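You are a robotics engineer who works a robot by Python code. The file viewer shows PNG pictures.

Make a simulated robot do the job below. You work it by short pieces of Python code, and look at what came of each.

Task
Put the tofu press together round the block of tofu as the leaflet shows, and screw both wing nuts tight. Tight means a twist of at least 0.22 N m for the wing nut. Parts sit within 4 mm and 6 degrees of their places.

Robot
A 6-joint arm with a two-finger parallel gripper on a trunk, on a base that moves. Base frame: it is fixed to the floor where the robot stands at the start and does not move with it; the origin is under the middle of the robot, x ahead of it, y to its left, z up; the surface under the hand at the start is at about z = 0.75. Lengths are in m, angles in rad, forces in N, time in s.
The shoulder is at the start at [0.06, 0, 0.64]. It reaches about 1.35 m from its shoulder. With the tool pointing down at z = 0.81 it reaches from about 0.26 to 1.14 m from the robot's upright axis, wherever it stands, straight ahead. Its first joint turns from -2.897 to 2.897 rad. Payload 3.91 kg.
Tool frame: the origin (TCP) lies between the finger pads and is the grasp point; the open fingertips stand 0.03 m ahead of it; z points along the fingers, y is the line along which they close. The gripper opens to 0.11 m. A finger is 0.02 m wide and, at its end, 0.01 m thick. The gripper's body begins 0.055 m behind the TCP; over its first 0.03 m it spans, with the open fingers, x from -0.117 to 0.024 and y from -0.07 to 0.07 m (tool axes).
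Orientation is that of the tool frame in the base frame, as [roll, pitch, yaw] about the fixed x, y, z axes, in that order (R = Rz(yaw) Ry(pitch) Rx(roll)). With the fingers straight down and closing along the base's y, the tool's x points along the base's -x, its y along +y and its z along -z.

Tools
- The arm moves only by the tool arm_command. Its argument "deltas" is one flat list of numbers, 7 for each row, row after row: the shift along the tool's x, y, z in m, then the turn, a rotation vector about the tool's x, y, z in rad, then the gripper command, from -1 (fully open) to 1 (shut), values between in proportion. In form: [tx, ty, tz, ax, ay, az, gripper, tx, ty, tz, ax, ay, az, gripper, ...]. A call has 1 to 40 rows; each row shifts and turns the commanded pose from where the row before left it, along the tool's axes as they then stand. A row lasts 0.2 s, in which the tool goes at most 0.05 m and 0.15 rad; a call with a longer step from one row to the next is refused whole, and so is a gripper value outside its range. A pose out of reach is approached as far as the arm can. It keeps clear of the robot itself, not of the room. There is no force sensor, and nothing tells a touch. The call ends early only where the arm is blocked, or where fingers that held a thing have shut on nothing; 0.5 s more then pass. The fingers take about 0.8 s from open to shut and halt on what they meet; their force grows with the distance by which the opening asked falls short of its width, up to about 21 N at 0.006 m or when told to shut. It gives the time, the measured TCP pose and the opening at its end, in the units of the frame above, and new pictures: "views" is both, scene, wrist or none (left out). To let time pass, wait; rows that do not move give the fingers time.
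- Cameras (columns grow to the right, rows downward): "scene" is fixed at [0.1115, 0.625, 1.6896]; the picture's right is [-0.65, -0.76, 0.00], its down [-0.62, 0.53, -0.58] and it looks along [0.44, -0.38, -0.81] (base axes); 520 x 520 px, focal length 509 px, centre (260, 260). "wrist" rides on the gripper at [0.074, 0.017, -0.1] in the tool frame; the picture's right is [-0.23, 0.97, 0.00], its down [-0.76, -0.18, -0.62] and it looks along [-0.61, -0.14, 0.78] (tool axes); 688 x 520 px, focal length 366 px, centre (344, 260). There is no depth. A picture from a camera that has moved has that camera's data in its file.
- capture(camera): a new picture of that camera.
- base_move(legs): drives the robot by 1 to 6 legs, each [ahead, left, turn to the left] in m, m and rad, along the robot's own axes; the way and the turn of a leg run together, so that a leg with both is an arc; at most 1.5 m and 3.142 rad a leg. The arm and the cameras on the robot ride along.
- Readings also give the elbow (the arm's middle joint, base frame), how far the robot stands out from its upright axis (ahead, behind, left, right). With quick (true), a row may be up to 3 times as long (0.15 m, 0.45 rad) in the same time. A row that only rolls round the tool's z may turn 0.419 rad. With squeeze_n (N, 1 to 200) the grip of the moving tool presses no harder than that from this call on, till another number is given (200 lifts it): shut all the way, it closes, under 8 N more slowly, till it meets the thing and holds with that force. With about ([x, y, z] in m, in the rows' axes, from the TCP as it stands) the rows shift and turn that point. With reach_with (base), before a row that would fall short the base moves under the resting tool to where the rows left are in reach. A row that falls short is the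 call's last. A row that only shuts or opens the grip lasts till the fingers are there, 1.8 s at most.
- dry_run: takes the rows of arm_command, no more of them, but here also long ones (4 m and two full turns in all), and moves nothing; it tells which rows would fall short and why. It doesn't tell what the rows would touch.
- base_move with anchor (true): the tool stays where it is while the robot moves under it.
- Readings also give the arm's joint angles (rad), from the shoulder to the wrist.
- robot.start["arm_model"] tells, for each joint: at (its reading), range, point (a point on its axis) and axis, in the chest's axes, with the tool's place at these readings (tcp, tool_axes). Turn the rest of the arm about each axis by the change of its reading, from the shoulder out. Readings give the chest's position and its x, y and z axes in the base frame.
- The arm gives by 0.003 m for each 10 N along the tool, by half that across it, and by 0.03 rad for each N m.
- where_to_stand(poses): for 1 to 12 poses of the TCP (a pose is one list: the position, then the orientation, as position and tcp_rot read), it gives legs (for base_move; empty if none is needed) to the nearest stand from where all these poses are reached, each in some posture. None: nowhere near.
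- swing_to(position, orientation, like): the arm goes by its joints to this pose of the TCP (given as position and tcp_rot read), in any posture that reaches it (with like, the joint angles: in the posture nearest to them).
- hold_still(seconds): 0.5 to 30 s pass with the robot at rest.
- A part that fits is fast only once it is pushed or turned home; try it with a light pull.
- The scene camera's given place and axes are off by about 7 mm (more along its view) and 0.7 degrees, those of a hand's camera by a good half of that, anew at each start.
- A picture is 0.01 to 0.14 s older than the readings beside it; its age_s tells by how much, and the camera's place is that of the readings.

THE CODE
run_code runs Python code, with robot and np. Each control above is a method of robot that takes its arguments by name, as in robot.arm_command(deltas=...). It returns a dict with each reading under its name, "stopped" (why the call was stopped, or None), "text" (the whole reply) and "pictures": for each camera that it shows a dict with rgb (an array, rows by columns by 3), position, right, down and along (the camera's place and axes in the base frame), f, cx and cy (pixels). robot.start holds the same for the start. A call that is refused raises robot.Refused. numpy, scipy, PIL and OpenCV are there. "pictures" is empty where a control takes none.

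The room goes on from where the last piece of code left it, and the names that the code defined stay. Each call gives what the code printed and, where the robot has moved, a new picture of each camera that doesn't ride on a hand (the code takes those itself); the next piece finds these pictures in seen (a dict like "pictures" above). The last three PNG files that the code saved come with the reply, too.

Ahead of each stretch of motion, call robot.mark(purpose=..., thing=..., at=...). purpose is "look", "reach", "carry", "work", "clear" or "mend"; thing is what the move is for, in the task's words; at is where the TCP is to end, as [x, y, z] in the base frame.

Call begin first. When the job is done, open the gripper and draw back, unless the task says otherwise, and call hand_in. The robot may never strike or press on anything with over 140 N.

Request:
begin()

```text
The code runs in /workdir/runs/start0.
clock: 0.0
position: [0.5822, 0.0535, 1.0506]
tcp_rot: [3.14, 0.0, -3.141]
gripper_width: 0.11
joint angles: [-0.101, -0.124, 0.0, 1.735, 0.0, 1.527, 0.101]
elbow: [0.0318, -0.0038, 1.2339]
robot x, y, heading: [0.0026, -0.001, -0.002]
stands out: [0.704, 0.305, 0.305, 0.305]
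chest position: [0.0619, 0.0008, 0.6391]
chest axes: [[1.0, 0.0, -0.0024], [0.0, 1.0, -0.0002], [0.0024, 0.0002, 1.0]]
at 0 s; pictures: scene
```

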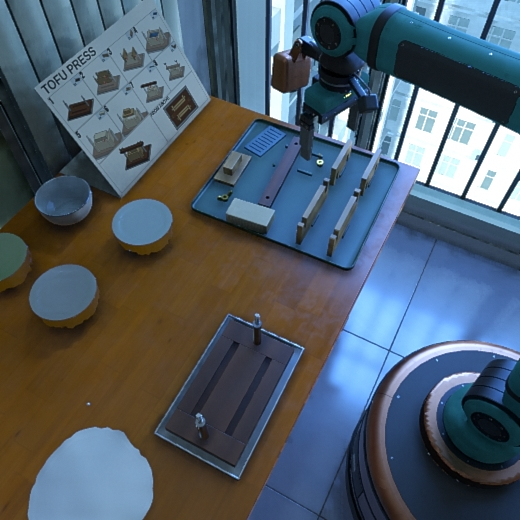

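```python
from PIL import Image
import cv2
print(robot.start.keys())
print(robot.start['arm_model'])
s=robot.capture(camera='scene'); w=robot.capture(camera='wrist')
S0=s['pictures']['scene']; W0=w['pictures']['wrist']
print({k:v for k,v in S0.items() if k!='rgb'})
print({k:v for k,v in W0.items() if k!='rgb'})
Image.fromarray(S0['rgb']).resize((1560,1560),Image.LANCZOS).save('s.png')
Image.fromarray(W0['rgb']).resize((1376,1040),Image.LANCZOS).save('w.png')
```

```text
dict_keys(['stopped', 'text', 'clock', 'position', 'tcp_rot', 'gripper_width', 'joint angles', 'elbow', 'robot x, y, heading', 'stands out', 'chest position', 'chest axes', 'pictures', 'arm_model'])
{'at': [-0.1021, -0.12339, 0.0, 1.73521, -0.00017, 1.52804, 0.1021], 'range': [[-2.86234, 2.86234], [-1.46608, 2.05949], [0.0, 0.0], [0.03491, 2.56563], [-2.86234, 2.86234], [-2.00713, 2.00713], [-3.00197, 3.00197]], 'point': [[-0.0012, -0.0001, -0.1493], [-0.0016, -0.0001, 0.0007], [-0.0237, -0.0024, 0.1771], [-0.0299, -0.0029, 0.5946], [0.146, 0.0151, 0.634], [0.5158, 0.0529, 0.6196], [0.5161, 0.053, 0.5496]], 'axis': [[0.0024, 0.0002, -1.0], [-0.1019, 0.9948, -0.0001], [0.0, 0.0, 0.0], [-0.1019, 0.9948, -0.0001], [0.9941, 0.1018, -0.0387], [-0.1019, 0.9948, -0.0003], [0.0041, 0.0001, -1.0]], 'slides': [False, False, False, False, False, False, False], 'tcp': [0.5167, 0.053, 0.4146], 'tool_axes': [[-1.0, 0.0, -0.0041], [0.0, 1.0, 0.0001], [0.0041, 0.0001, -1.0]]}
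{'position': array([0.1115, 0.625 , 1.6896]), 'right': array([-0.6489, -0.7609,  0.    ]), 'down': array([-0.6175,  0.5266, -0.5843]), 'along': array([ 0.4446, -0.3791, -0.8115]), 'f': 508.9, 'cx': 260.0, 'cy': 260.0, 'age_s': 0.067}
{'position': array([0.5081, 0.0696, 1.1506]), 'right': array([ 2.284e-01,  9.736e-01, -7.000e-04]), 'down': array([ 0.762 , -0.1784,  0.6225]), 'along': array([ 0.6059, -0.1427, -0.7826]), 'f': 365.5, 'cx': 344.0, 'cy': 260.0, 'age_s': 0.065}
at 0 s; pictures: s.png, w.png
```

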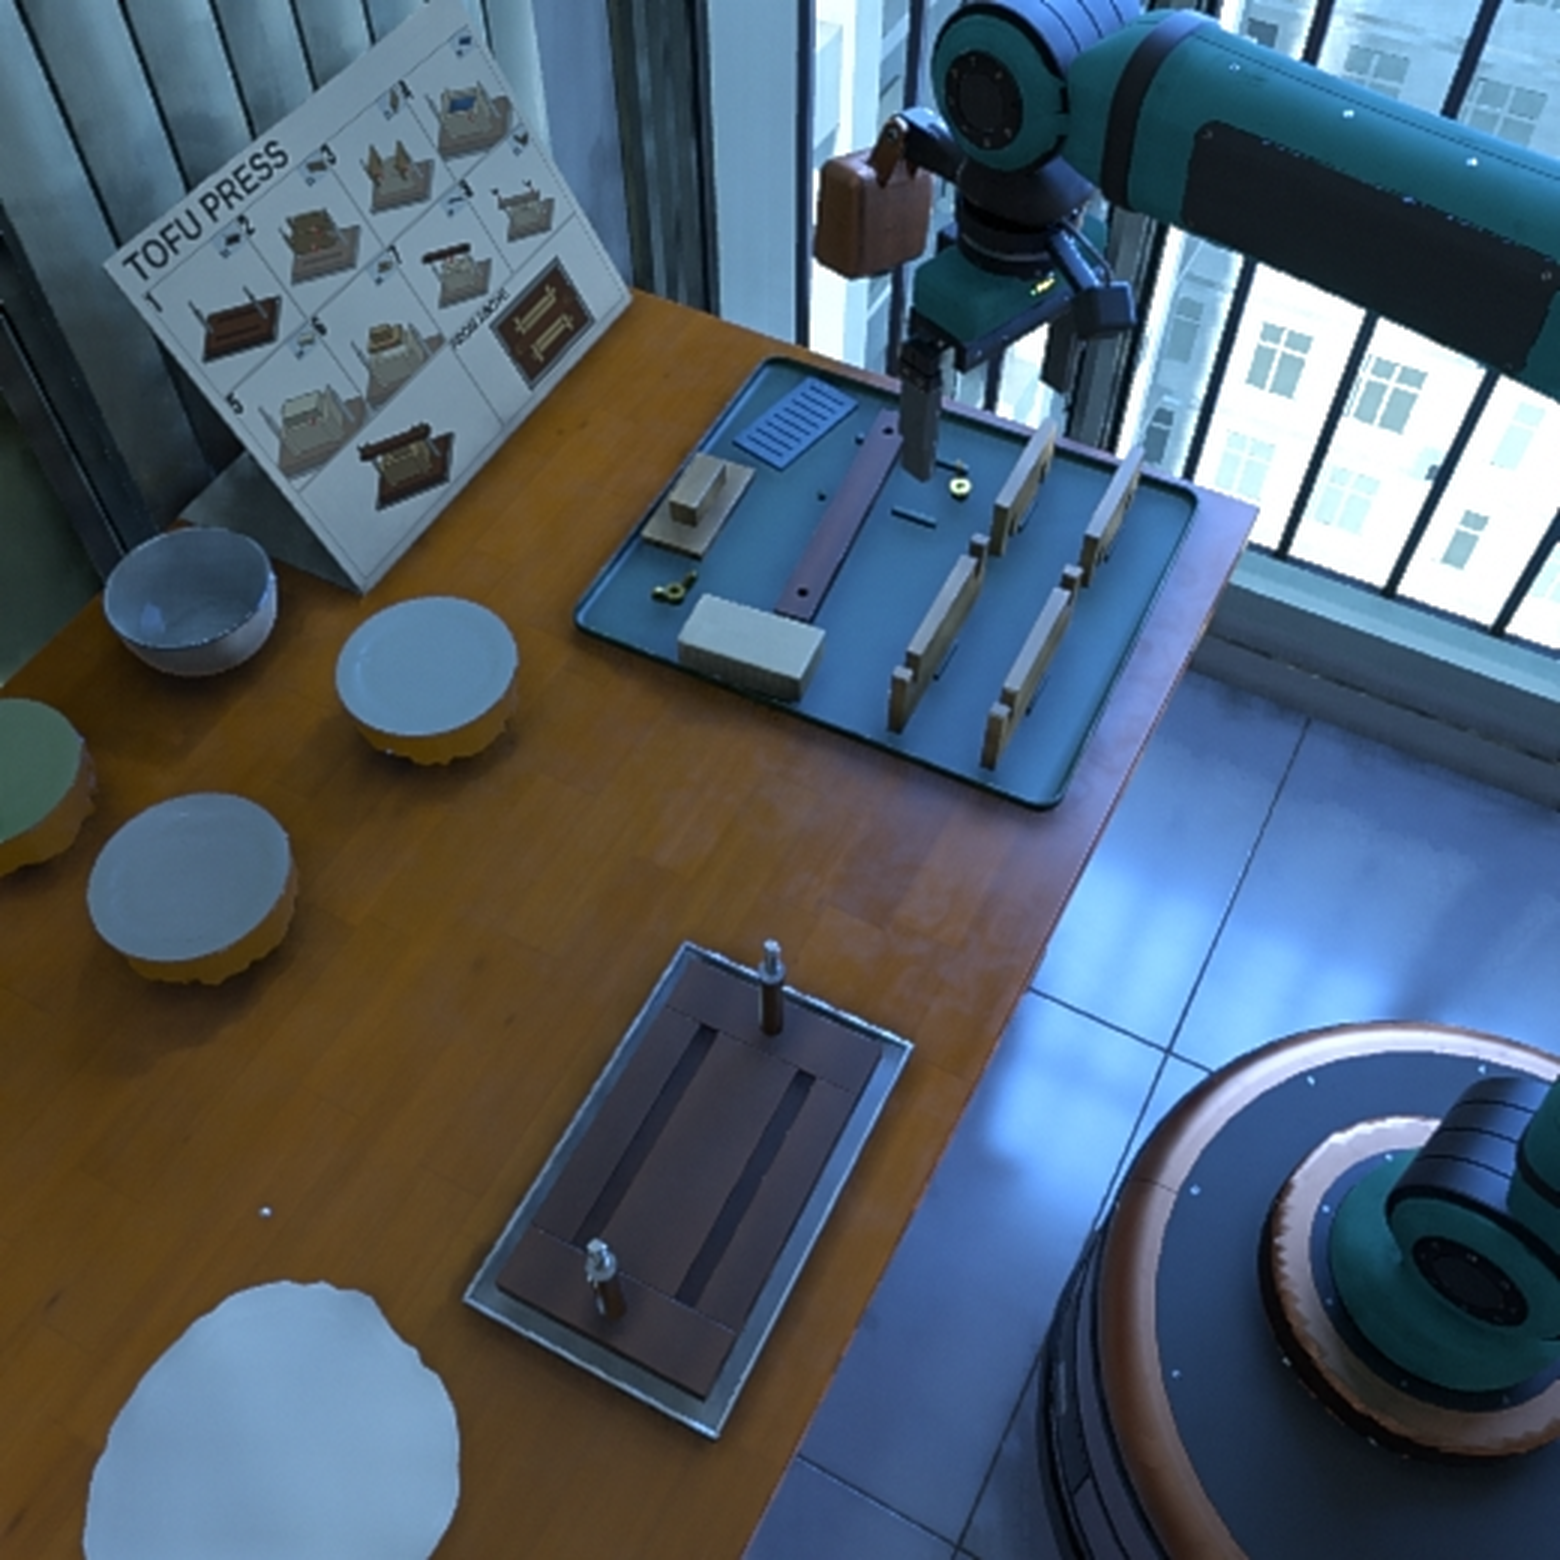

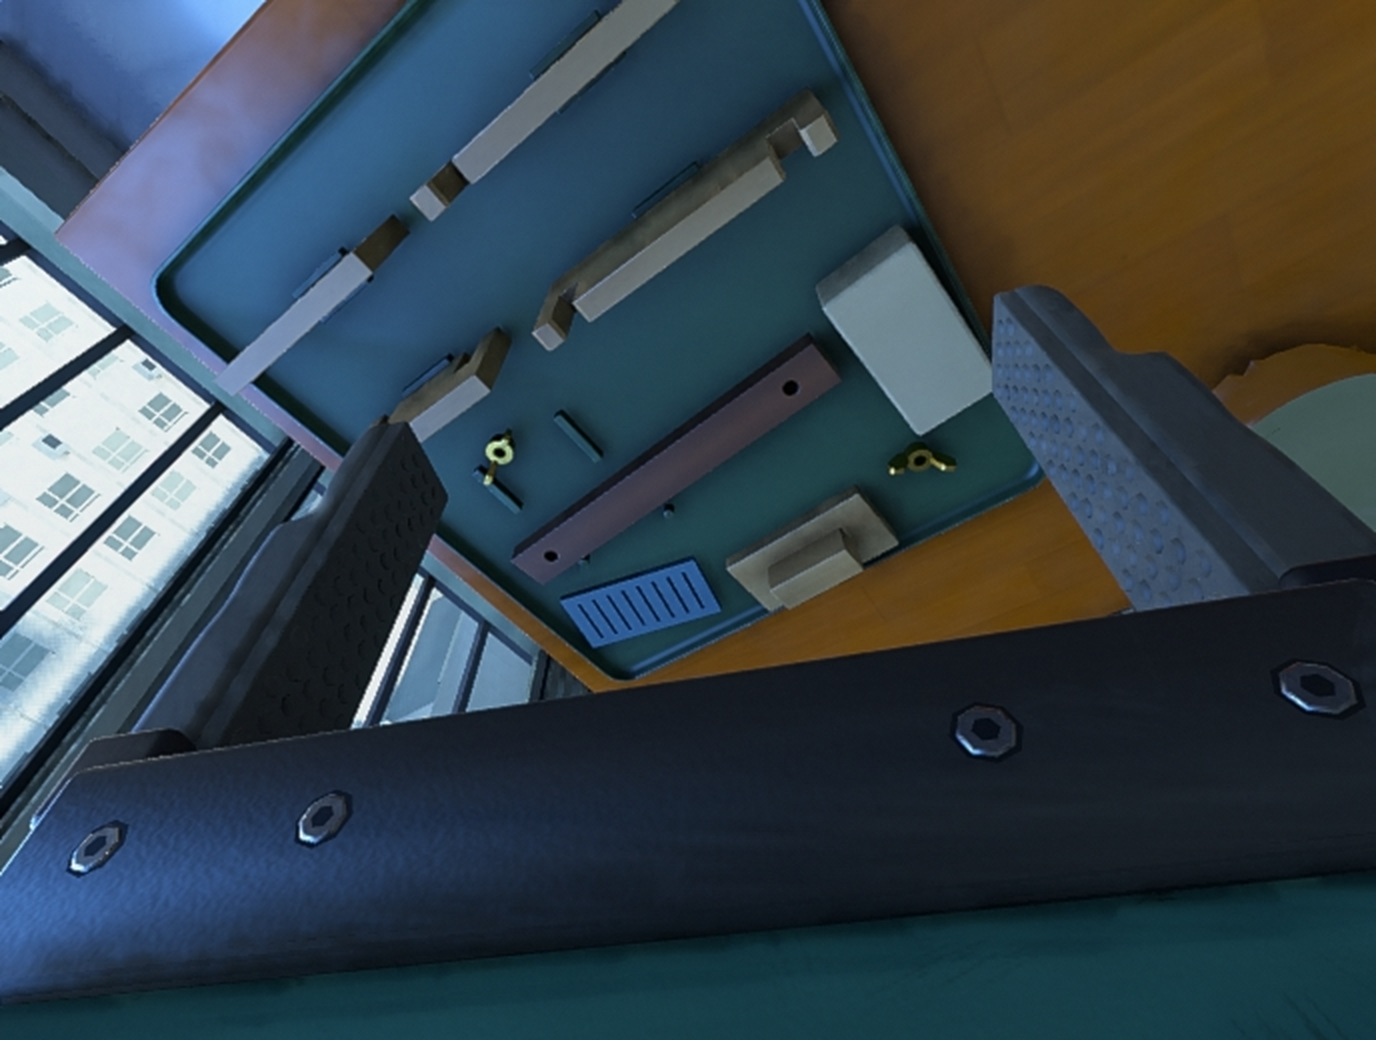

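```python
from scipy.spatial.transform import Rotation as Rot
def avg(cam,n=8):
    ps=[robot.capture(camera=cam)['pictures'][cam] for _ in range(n)]
    p=dict(ps[0]); p['rgb']=np.mean([q['rgb'].astype(np.float32) for q in ps],0)
    return p
def ray(P,u,v):
    d=np.array(P['along'])+np.array(P['right'])*(u-P['cx'])/P['f']+np.array(P['down'])*(v-P['cy'])/P['f']
    return d/np.linalg.norm(d)
def hit(P,u,v,z):
    d=ray(P,u,v); o=np.array(P['position']); return o+d*(z-o[2])/d[2]
def proj(P,X):
    d=np.array(X,float)-np.array(P['position']); 
    z=d@P['along']; return np.stack([P['cx']+P['f']*(d@P['right'])/z,P['cy']+P['f']*(d@P['down'])/z],-1)
def save(a,name,s=1,gamma=1):
    a=np.clip(a,0,255).astype(np.float32)
    a=255*(a/255)**gamma
    if s!=1: a=cv2.resize(a,None,fx=s,fy=s,interpolation=cv2.INTER_CUBIC)
    Image.fromarray(np.clip(a,0,255).astype(np.uint8)).save(name)
S0=avg('scene',12); W0=avg('wrist',8)
src=np.float32([[104,262],[455,-15],[632,296],[365,592]])/3-1/3
dst=np.float32([[0,0],[1500,0],[1500,1150],[0,1150]])
H=cv2.getPerspectiveTransform(src,dst)
L=cv2.warpPerspective(S0['rgb'],H,(1500,1150),flags=cv2.INTER_LANCZOS4)
save(L*1.7,'l.png')
print(robot.capture(camera='scene')['clock'])
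```

```text
Traceback (most recent call last):
  File "code2", line 26, in <module>
    print(robot.capture(camera='scene')['clock'])
          ~~~~~~~~~~~~~~~~~~~~~~~~~~~~~^^^^^^^^^
KeyError: 'clock'
at 0 s; pictures: l.png
```

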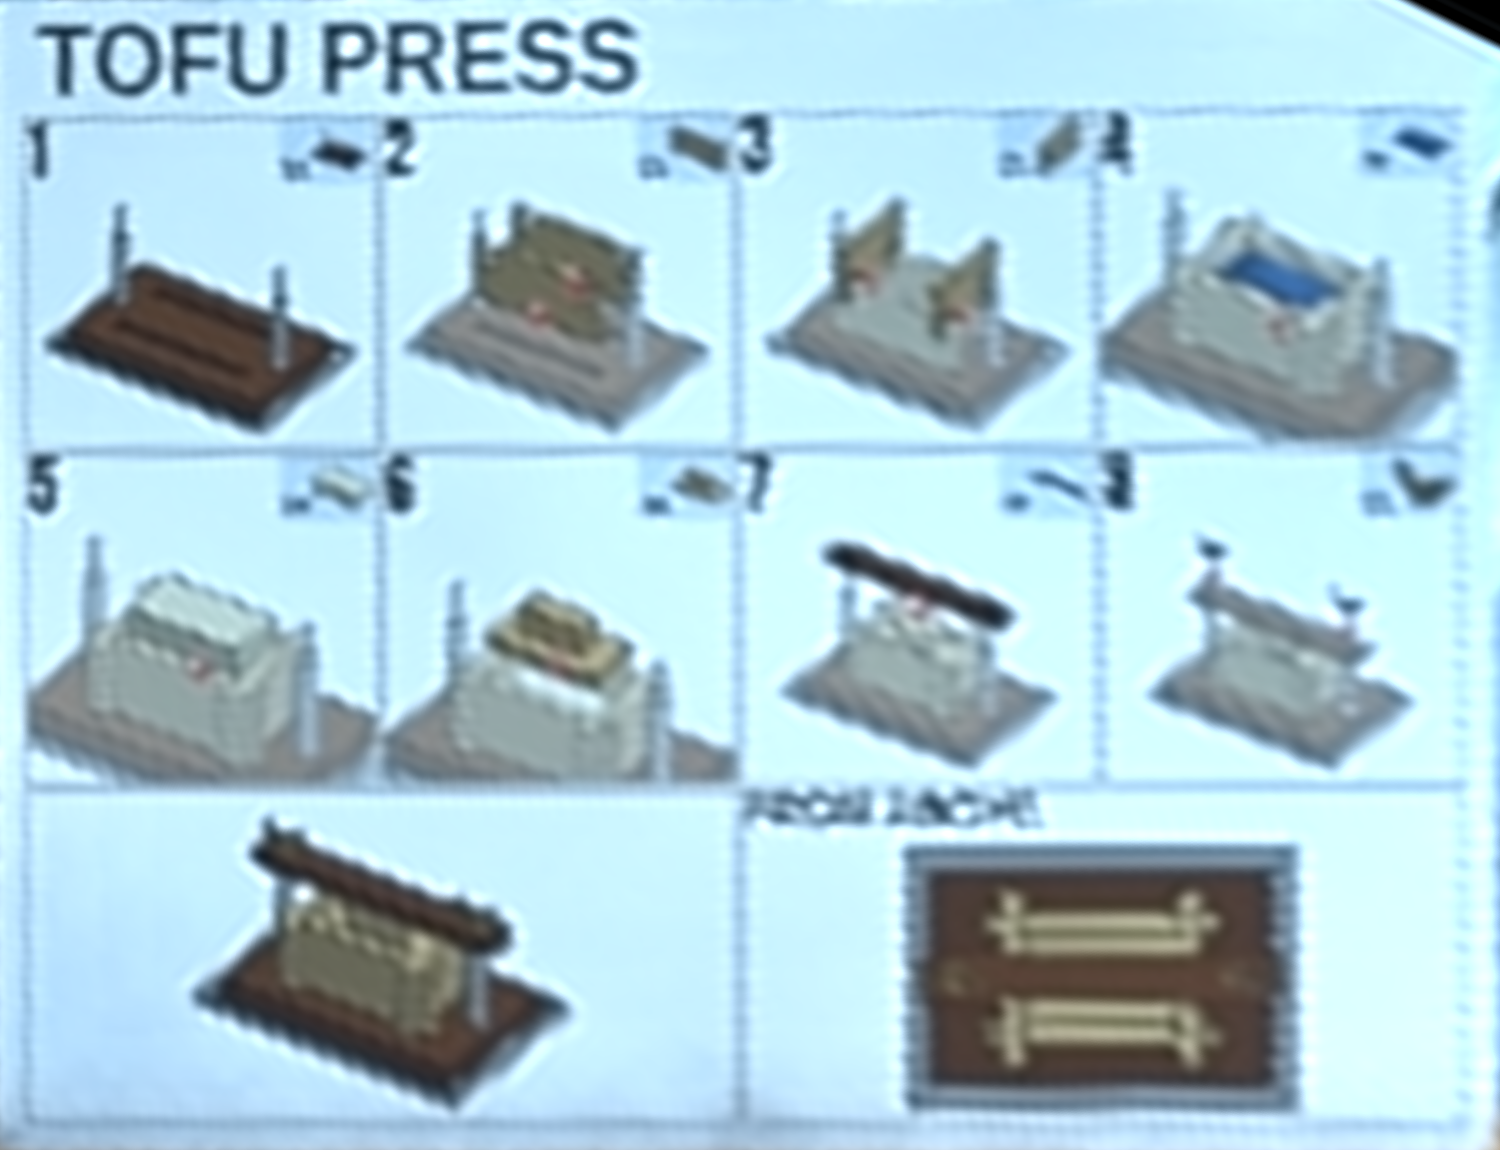

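```python
def crop(P,x0,y0,x1,y1,name,s=None,gamma=0.75,grid=20,marks=None,segs=None):
    a=P['rgb'].astype(np.float32)
    if s is None: s=int(max(1,min(1500/(x1-x0),1400/(y1-y0))))
    c=a[y0:y1,x0:x1]; c=255*(np.clip(c,0,255)/255)**gamma
    c=np.ascontiguousarray(np.clip(cv2.resize(c,None,fx=s,fy=s,interpolation=cv2.INTER_CUBIC),0,255).astype(np.uint8))
    # coordinates: continuous, pixel i spans [i,i+1]
    if grid:
        for x in range((x0//grid+1)*grid,x1,grid):
            cv2.line(c,((x-x0)*s,0),((x-x0)*s,10),(255,255,0),1); cv2.putText(c,str(x),((x-x0)*s-14,24),0,0.45,(255,255,0),1)
        for y in range((y0//grid+1)*grid,y1,grid):
            cv2.line(c,(0,(y-y0)*s),(10,(y-y0)*s),(255,255,0),1); cv2.putText(c,str(y),(12,(y-y0)*s+5),0,0.45,(255,255,0),1)
    if marks is not None:
        for X in marks:
            u,v=proj(P,X); cv2.drawMarker(c,(int((u-x0)*s),int((v-y0)*s)),(255,0,0),cv2.MARKER_CROSS,10,1)
    if segs is not None:
        for A,B in segs:
            a_=proj(P,A); b_=proj(P,B)
            cv2.line(c,(int((a_[0]-x0)*s*16),int((a_[1]-y0)*s*16)),(int((b_[0]-x0)*s*16),int((b_[1]-y0)*s*16)),(255,40,40),1,cv2.LINE_AA,4)
    Image.fromarray(c).save(name); print(name,'origin',x0,y0,'scale',s)
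crop(S0,185,110,410,280,'a.png',s=7)
crop(S0,145,300,315,490,'b.png',s=7)
crop(W0,90,0,520,345,'c.png',s=4)
```

```text
a.png origin 185 110 scale 7
b.png origin 145 300 scale 7
c.png origin 90 0 scale 4
at 0 s; pictures: a.png, b.png, c.png
```

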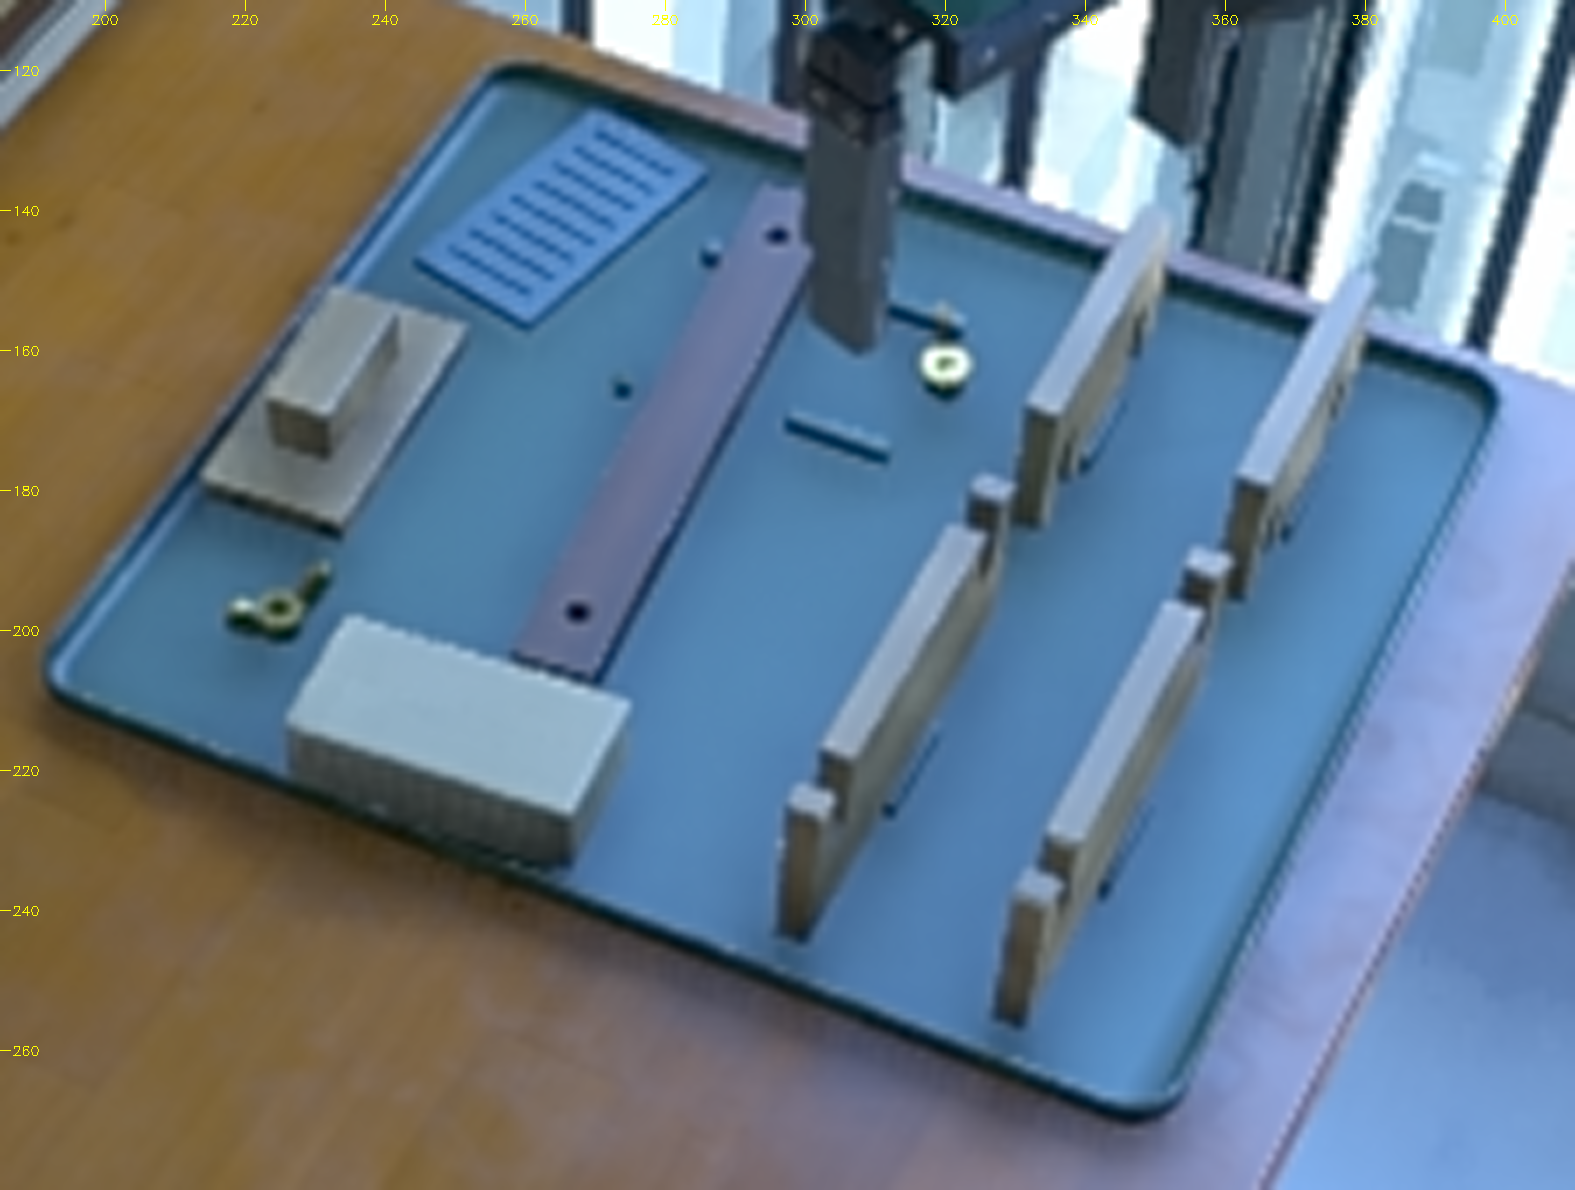

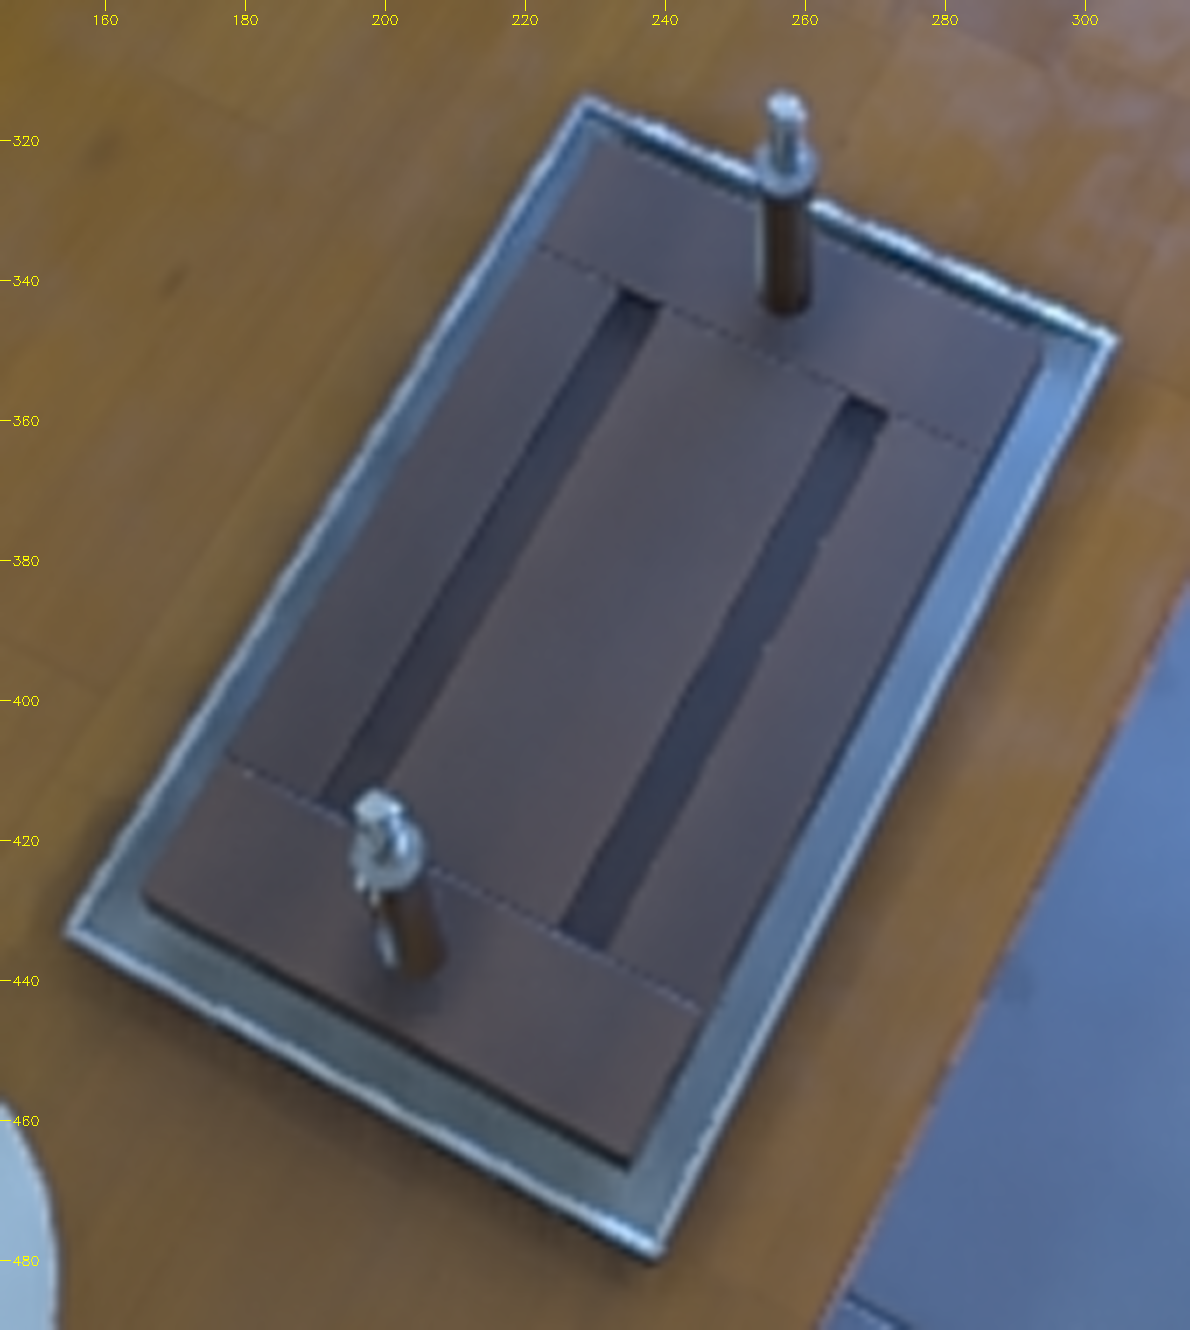

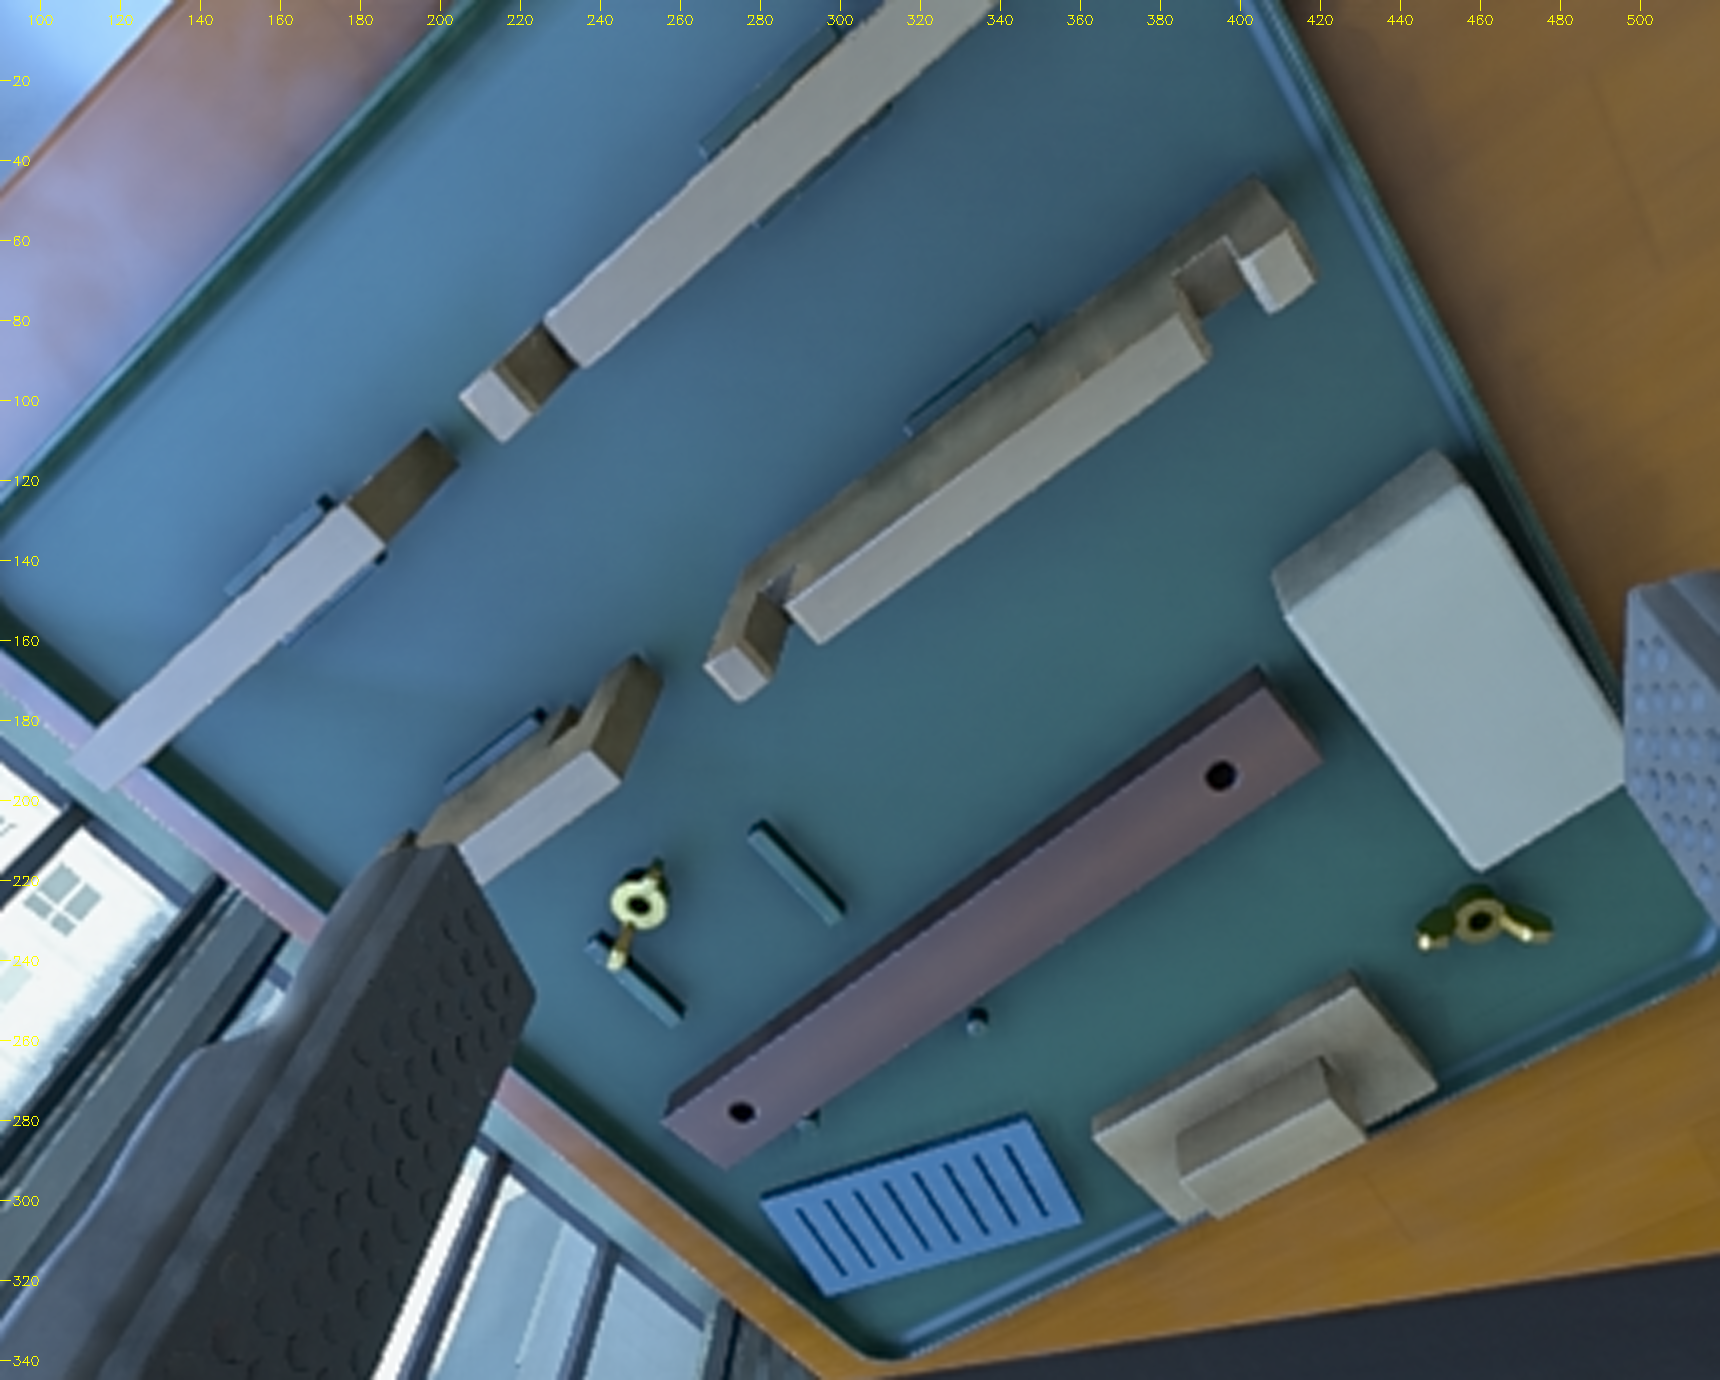

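```python
np.set_printoptions(precision=4,suppress=True,linewidth=160)
def tri(obs):
    A=np.zeros((3,3));b=np.zeros(3)
    for P,u,v in obs:
        d=ray(P,u,v);M=np.eye(3)-np.outer(d,d);A+=M;b+=M@P['position']
    X=np.linalg.solve(A,b)
    return X,[np.round(proj(P,X)-[u,v],1).tolist() for P,u,v in obs]
fa=lambda x,y:(185+x/7,110+y/7); fb=lambda x,y:(145+x/7,300+y/7); fc=lambda x,y:(90+x/4,y/4)
C0={'barh1':((578,611),(1220,776)),'barh2':((778,235),(741,1112)),'nut1':((281,607),(1479,920)),'nut2':((945,364),(638,905)),
'mat1':((415,260),(1083,1221)),'mat2':((527,322),(1028,1117)),'mat3':((710,173),(761,1199)),'mat4':((598,108),(826,1297)),
'tofu1':((350,616),(1480,871)),'tofu2':((630,703),(1287,613)),'tofu3':((572,815),(1465,483)),
'fol1':((468,326),(1093,1137)),'fol2':((341,523),(1356,986)),'fol3':((200,477),(1438,1086)),
'LB1':((820,747),(1211,352)),'LB2':((853,758),(1180,311)),'LB3':((985,535),(785,604)),'LB4':((951,524),(820,644)),
'LBe1':((787,808),(1316,279)),'LBe2':((822,818),(1286,231)),'LBe3':((1012,482),(703,665)),'LBe4':((979,473),(739,703)),
'LA3':((1203,611),(544,320)),'LA4':((1168,600),(585,368)),'LAe3':((1230,557),(459,398)),'LAe4':((1195,547),(502,443)),
'EB1':((1026,405),(622,779)),'EB2':((1057,415),(587,748)),'EA1':((1235,476),(385,544)),'EA2':((1267,485),(345,503)),'EA3':((1385,275),(68,762)),'EA4':((1355,267),(106,793)),
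'LBb2':((806,943),(1256,175)),'EAb1':((1222,594),(459,463)),'EAb2':((1247,601),(429,429)),'EBb1':((1015,523),(664,679)),'EBb2':((1043,530),(638,653))}
for k,(a,c) in C0.items():
    print(k,*tri([(S0,*fa(*a)),(W0,*fc(*c))]))
for k,p in {'g1':(622,285),'g2':(664,303),'g3':(848,395),'g4':(890,414),'g5':(558,928),'g6':(607,952),'g7':(320,803),'p1':(786,300),'p2':(412,960),'c1':(585,97),'c2':(1118,340),'c3':(660,1255),'c4':(67,932)}.items():
    print(k,hit(S0,*fb(*p),0.77))
```

```text
barh1 [0.712  0.0812 0.8045] [[2.7, 2.9], [3.1, 8.2]]
barh2 [ 0.7929 -0.0837  0.814 ] [[2.4, 4.4], [1.7, 9.8]]
nut1 [0.7882 0.1495 0.7888] [[2.4, 3.7], [1.8, 8.5]]
nut2 [ 0.6947 -0.0696  0.8383] [[2.9, 2.2], [4.7, 7.3]]
mat1 [0.8977 0.0031 0.7805] [[1.5, 4.5], [0.0, 8.3]]
mat2 [ 0.8373 -0.0022  0.789 ] [[2.2, 4.6], [1.1, 9.4]]
mat3 [ 0.8513 -0.1029  0.792 ] [[1.7, 4.8], [0.2, 9.4]]
mat4 [ 0.9194 -0.1044  0.7782] [[0.9, 4.9], [-1.1, 8.6]]
tofu1 [0.7544 0.1457 0.8108] [[2.4, 3.4], [2.0, 8.5]]
tofu2 [0.6625 0.1028 0.8195] [[2.6, 2.2], [3.5, 7.6]]
tofu3 [0.642  0.1457 0.8164] [[2.5, 2.1], [3.3, 7.5]]
fol1 [0.848  0.0174 0.7918] [[2.0, 4.5], [0.8, 9.0]]
fol2 [0.804  0.1108 0.7903] [[2.3, 3.9], [1.6, 8.6]]
fol3 [0.8559 0.1335 0.7861] [[2.1, 4.3], [1.0, 8.6]]
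LB1 [0.5896 0.0916 0.8573] [[2.5, 1.3], [4.5, 7.2]]
LB2 [0.5806 0.0869 0.8574] [[2.3, 1.1], [4.3, 6.4]]
LB3 [0.6112 0.0022 0.8737] [[2.3, 1.0], [4.8, 5.5]]
LB4 [0.6221 0.0058 0.8717] [[2.4, 1.2], [4.7, 6.1]]
LBe1 [0.5824 0.1125 0.8516] [[2.2, 1.2], [3.9, 6.5]]
LBe2 [0.5725 0.1077 0.8528] [[2.1, 1.0], [3.8, 6.1]]
LBe3 [ 0.6173 -0.0155  0.8807] [[2.5, 1.0], [5.4, 5.8]]
LBe4 [ 0.6285 -0.0127  0.8771] [[2.5, 1.3], [5.1, 6.2]]
LA3 [ 0.548  -0.0231  0.8762] [[0.2, -0.0], [0.7, 0.5]]
LA4 [ 0.5576 -0.0188  0.8762] [[0.7, 0.0], [1.8, 1.3]]
LAe3 [ 0.555  -0.0408  0.8825] [[0.1, -0.0], [0.3, 0.2]]
LAe4 [ 0.5644 -0.0362  0.8825] [[0.5, 0.0], [1.5, 0.9]]
EB1 [ 0.6351 -0.0389  0.8857] [[2.5, 1.2], [5.3, 5.8]]
EB2 [ 0.6254 -0.0422  0.8874] [[2.3, 0.9], [5.2, 5.0]]
EA1 [ 0.5739 -0.0621  0.8894] [[0.2, -0.0], [0.7, 0.3]]
EA2 [ 0.565  -0.0659  0.8897] [[-0.2, -0.0], [-0.5, -0.2]]
EA3 [ 0.5842 -0.1229  0.9257] [[-2.9, 1.3], [-11.8, -0.4]]
EA4 [ 0.5879 -0.1122  0.9337] [[-2.6, 1.0], [-10.1, -0.8]]
LBb2 [0.5721 0.1099 0.7933] [[1.9, 0.9], [3.2, 4.8]]
EAb1 [ 0.5756 -0.0698  0.829 ] [[-0.5, -0.0], [-1.2, -0.7]]
EAb2 [ 0.5673 -0.0722  0.8306] [[-0.5, -0.0], [-1.4, -0.8]]
EBb1 [ 0.6367 -0.0426  0.8298] [[1.8, 0.7], [3.6, 3.7]]
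EBb2 [ 0.6275 -0.0451  0.8327] [[1.6, 0.5], [3.3, 3.1]]
g1 [0.498  0.3641 0.77  ]
g2 [0.4858 0.3586 0.77  ]
g3 [0.4304 0.3373 0.77  ]
g4 [0.4184 0.3322 0.77  ]
g5 [0.3667 0.4904 0.77  ]
g6 [0.3538 0.4847 0.77  ]
g7 [0.4324 0.5177 0.77  ]
p1 [0.464  0.3316 0.77  ]
p2 [0.3845 0.5236 0.77  ]
c1 [0.553 0.334 0.77 ]
c2 [0.3936 0.2682 0.77  ]
c3 [0.2887 0.5202 0.77  ]
c4 [0.4473 0.5865 0.77  ]
at 0 s; pictures: none, as the robot has not moved
```

```python
for k,(a,c) in C0.items():
    z={'ba':0.768,'nu':0.765,'ma':0.757,'to':0.785,'fo':0.763,'LB':0.815,'LA':0.815,'EA':0.81,'EB':0.81}[k[:2]]
    if k[2]=='b': z=0.753
    print(k,hit(S0,*fa(*a),z),hit(W0,*fc(*c),z))
def ortho(P,z,x0,x1,y0,y1,res=0.0005):
    # picture: up=+x, left=+y
    xs=np.arange(x1,x0,-res); ys=np.arange(y1,y0,-res)
    X,Y=np.meshgrid(xs,ys,indexing='ij'); uv=proj(P,np.stack([X,Y,np.full_like(X,z)],-1)).astype(np.float32)-0.5
    return cv2.remap(P['rgb'].astype(np.float32),uv[...,0],uv[...,1],cv2.INTER_CUBIC)
save(ortho(S0,0.755,0.2,1.1,-0.35,0.75,0.0008),'a.png',gamma=0.75)
```

```text
barh1 [0.7484 0.0576 0.768 ] [0.7219 0.0804 0.768 ]
barh2 [ 0.8454 -0.1277  0.768 ] [ 0.8137 -0.1007  0.768 ]
nut1 [0.8196 0.1339 0.765 ] [0.7928 0.153  0.765 ]
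nut2 [ 0.7557 -0.1293  0.765 ] [ 0.7269 -0.1039  0.765 ]
mat1 [ 0.9342 -0.021   0.757 ] [0.9046 0.0026 0.757 ]
mat2 [ 0.8802 -0.0314  0.757 ] [ 0.8482 -0.006   0.757 ]
mat3 [ 0.8978 -0.1408  0.757 ] [ 0.8654 -0.1132  0.757 ]
mat4 [ 0.9555 -0.1329  0.757 ] [ 0.9234 -0.1062  0.757 ]
tofu1 [0.7856 0.1291 0.785 ] [0.7606 0.1495 0.785 ]
tofu2 [0.6937 0.0822 0.785 ] [0.6695 0.1037 0.785 ]
tofu3 [0.6695 0.1289 0.785 ] [0.6464 0.15   0.785 ]
fol1 [ 0.8879 -0.0089  0.763 ] [0.8576 0.0156 0.763 ]
fol2 [0.8393 0.0912 0.763 ] [0.8116 0.113  0.763 ]
fol3 [0.8904 0.1157 0.763 ] [0.8615 0.137  0.763 ]
LB1 [0.6205 0.066  0.815 ] [0.5948 0.0918 0.815 ]
LB2 [0.6103 0.0611 0.815 ] [0.5853 0.0866 0.815 ]
LB3 [ 0.6529 -0.0408  0.815 ] [ 0.6268 -0.0147  0.815 ]
LB4 [ 0.6641 -0.0357  0.815 ] [ 0.6383 -0.0098  0.815 ]
LBe1 [0.6088 0.0915 0.815 ] [0.5858 0.1151 0.815 ]
LBe2 [0.5985 0.0858 0.815 ] [0.5755 0.11   0.815 ]
LBe3 [ 0.6647 -0.0655  0.815 ] [ 0.6369 -0.0392  0.815 ]
LBe4 [ 0.6751 -0.0599  0.815 ] [ 0.6484 -0.0341  0.815 ]
LA3 [ 0.5813 -0.0714  0.815 ] [ 0.5565 -0.0442  0.815 ]
LA4 [ 0.5922 -0.0662  0.815 ] [ 0.5672 -0.0396  0.815 ]
LAe3 [ 0.5923 -0.0963  0.815 ] [ 0.5667 -0.0688  0.815 ]
LAe4 [ 0.6031 -0.0907  0.815 ] [ 0.5775 -0.0638  0.815 ]
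EB1 [ 0.6913 -0.0997  0.81  ] [ 0.6637 -0.0727  0.81  ]
EB2 [ 0.6807 -0.1045  0.81  ] [ 0.6534 -0.0779  0.81  ]
EA1 [ 0.6201 -0.1298  0.81  ] [ 0.5934 -0.1026  0.81  ]
EA2 [ 0.61  -0.135  0.81 ] [ 0.5826 -0.107   0.81  ]
EA3 [ 0.6542 -0.2456  0.81  ] [ 0.6264 -0.2103  0.81  ]
EA4 [ 0.6641 -0.2405  0.81  ] [ 0.6367 -0.2062  0.81  ]
LBb2 [0.5975 0.0883 0.753 ] [0.5746 0.112  0.753 ]
EAb1 [ 0.6158 -0.1319  0.753 ] [ 0.5925 -0.1018  0.753 ]
EAb2 [ 0.6077 -0.1362  0.753 ] [ 0.5828 -0.1055  0.753 ]
EBb1 [ 0.6885 -0.1005  0.753 ] [ 0.6622 -0.0719  0.753 ]
EBb2 [ 0.6795 -0.1058  0.753 ] [ 0.653  -0.0761  0.753 ]
at 0 s; pictures: a.png
```

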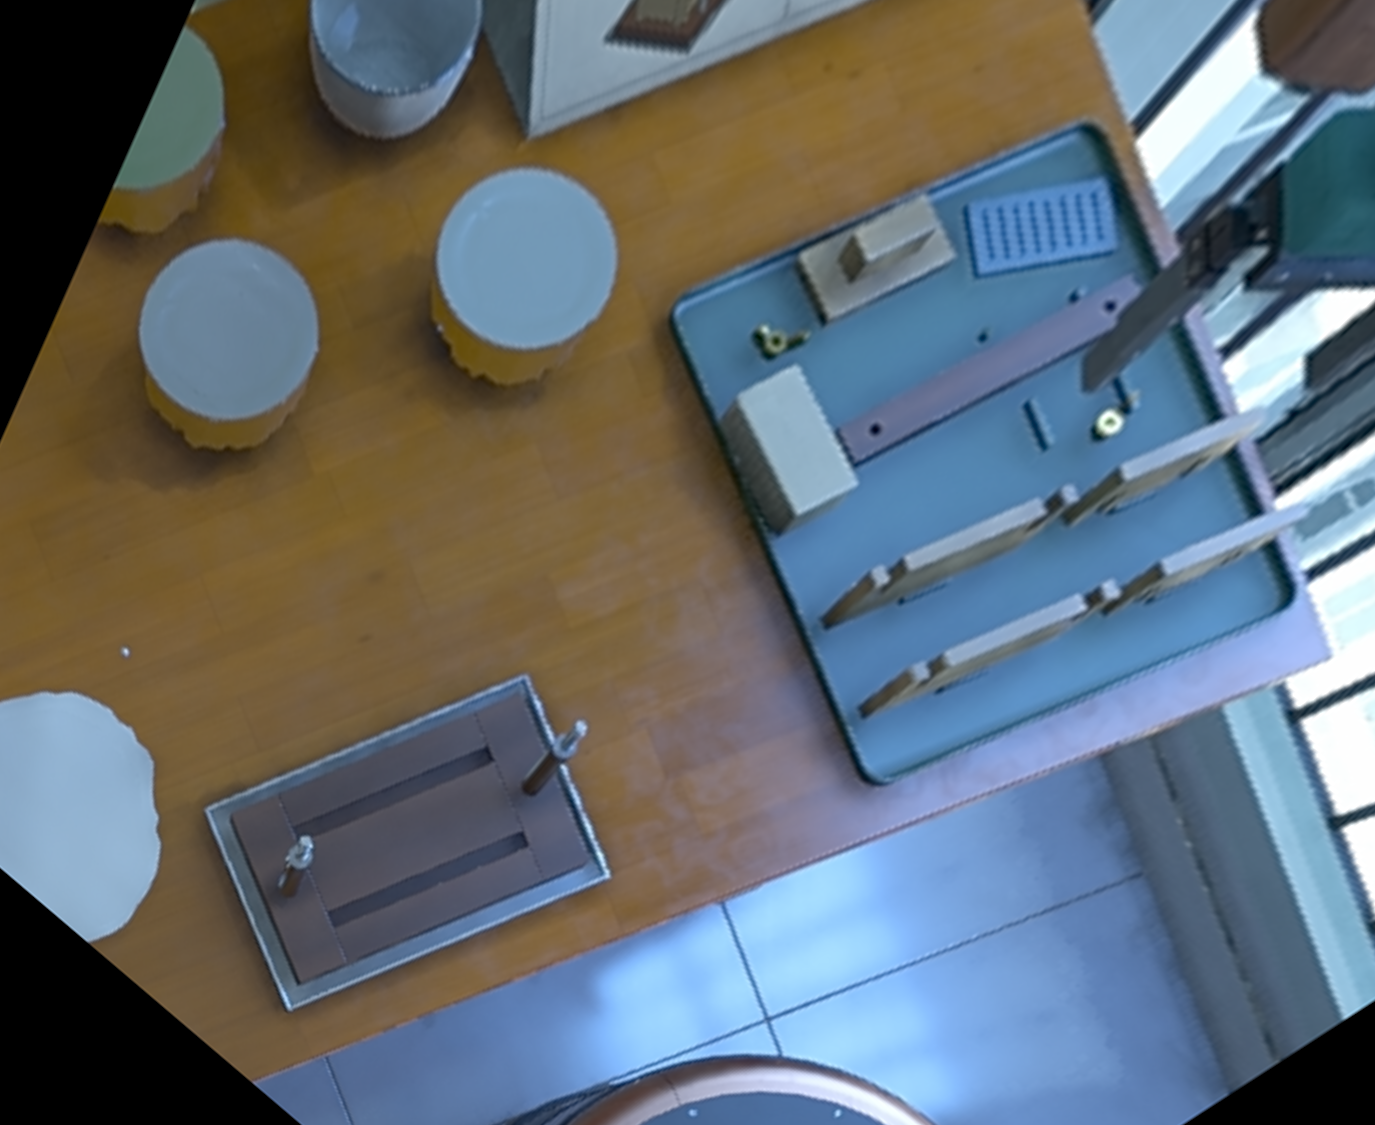

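```python
def TR(r): return np.array(r['position'],float),Rot.from_euler('xyz',r['tcp_rot']).as_matrix()
p0,R0=TR(robot.start); print(p0,robot.start['tcp_rot'])
print(w.keys()); print(w['text'])
def boxsegs(c,R,lo,hi):
    import itertools
    pts={k:np.array(c)+R@np.array([(lo,hi)[k[i]][i] for i in range(3)]) for k in itertools.product((0,1),repeat=3)}
    return [(pts[a],pts[b]) for a in pts for b in pts if a<b and sum(x!=y for x,y in zip(a,b))==1]
sg=boxsegs(p0,R0,(-.01,.055,-.03),(.01,.065,.03))+boxsegs(p0,R0,(-.01,-.065,-.03),(.01,-.055,.03))
crop(W0,0,100,688,440,'a.png',s=2,segs=sg,gamma=0.6)
crop(S0,260,30,400,180,'b.png',s=9,segs=sg,gamma=0.6)
print(R0.T@(W0['position']-p0),R0.T@W0['right'],R0.T@W0['down'],R0.T@W0['along'])
```

```text
[0.5822 0.0535 1.0506] [3.14, 0.0, -3.141]
dict_keys(['stopped', 'text', 'taken', 'pictures'])
taken
a.png origin 0 100 scale 2
b.png origin 260 30 scale 9
[ 0.0741  0.0163 -0.1   ] [-0.229   0.9735  0.0023] [-0.7619 -0.1779 -0.6228] [-0.6058 -0.1443  0.7824]
at 0 s; pictures: a.png, b.png
```

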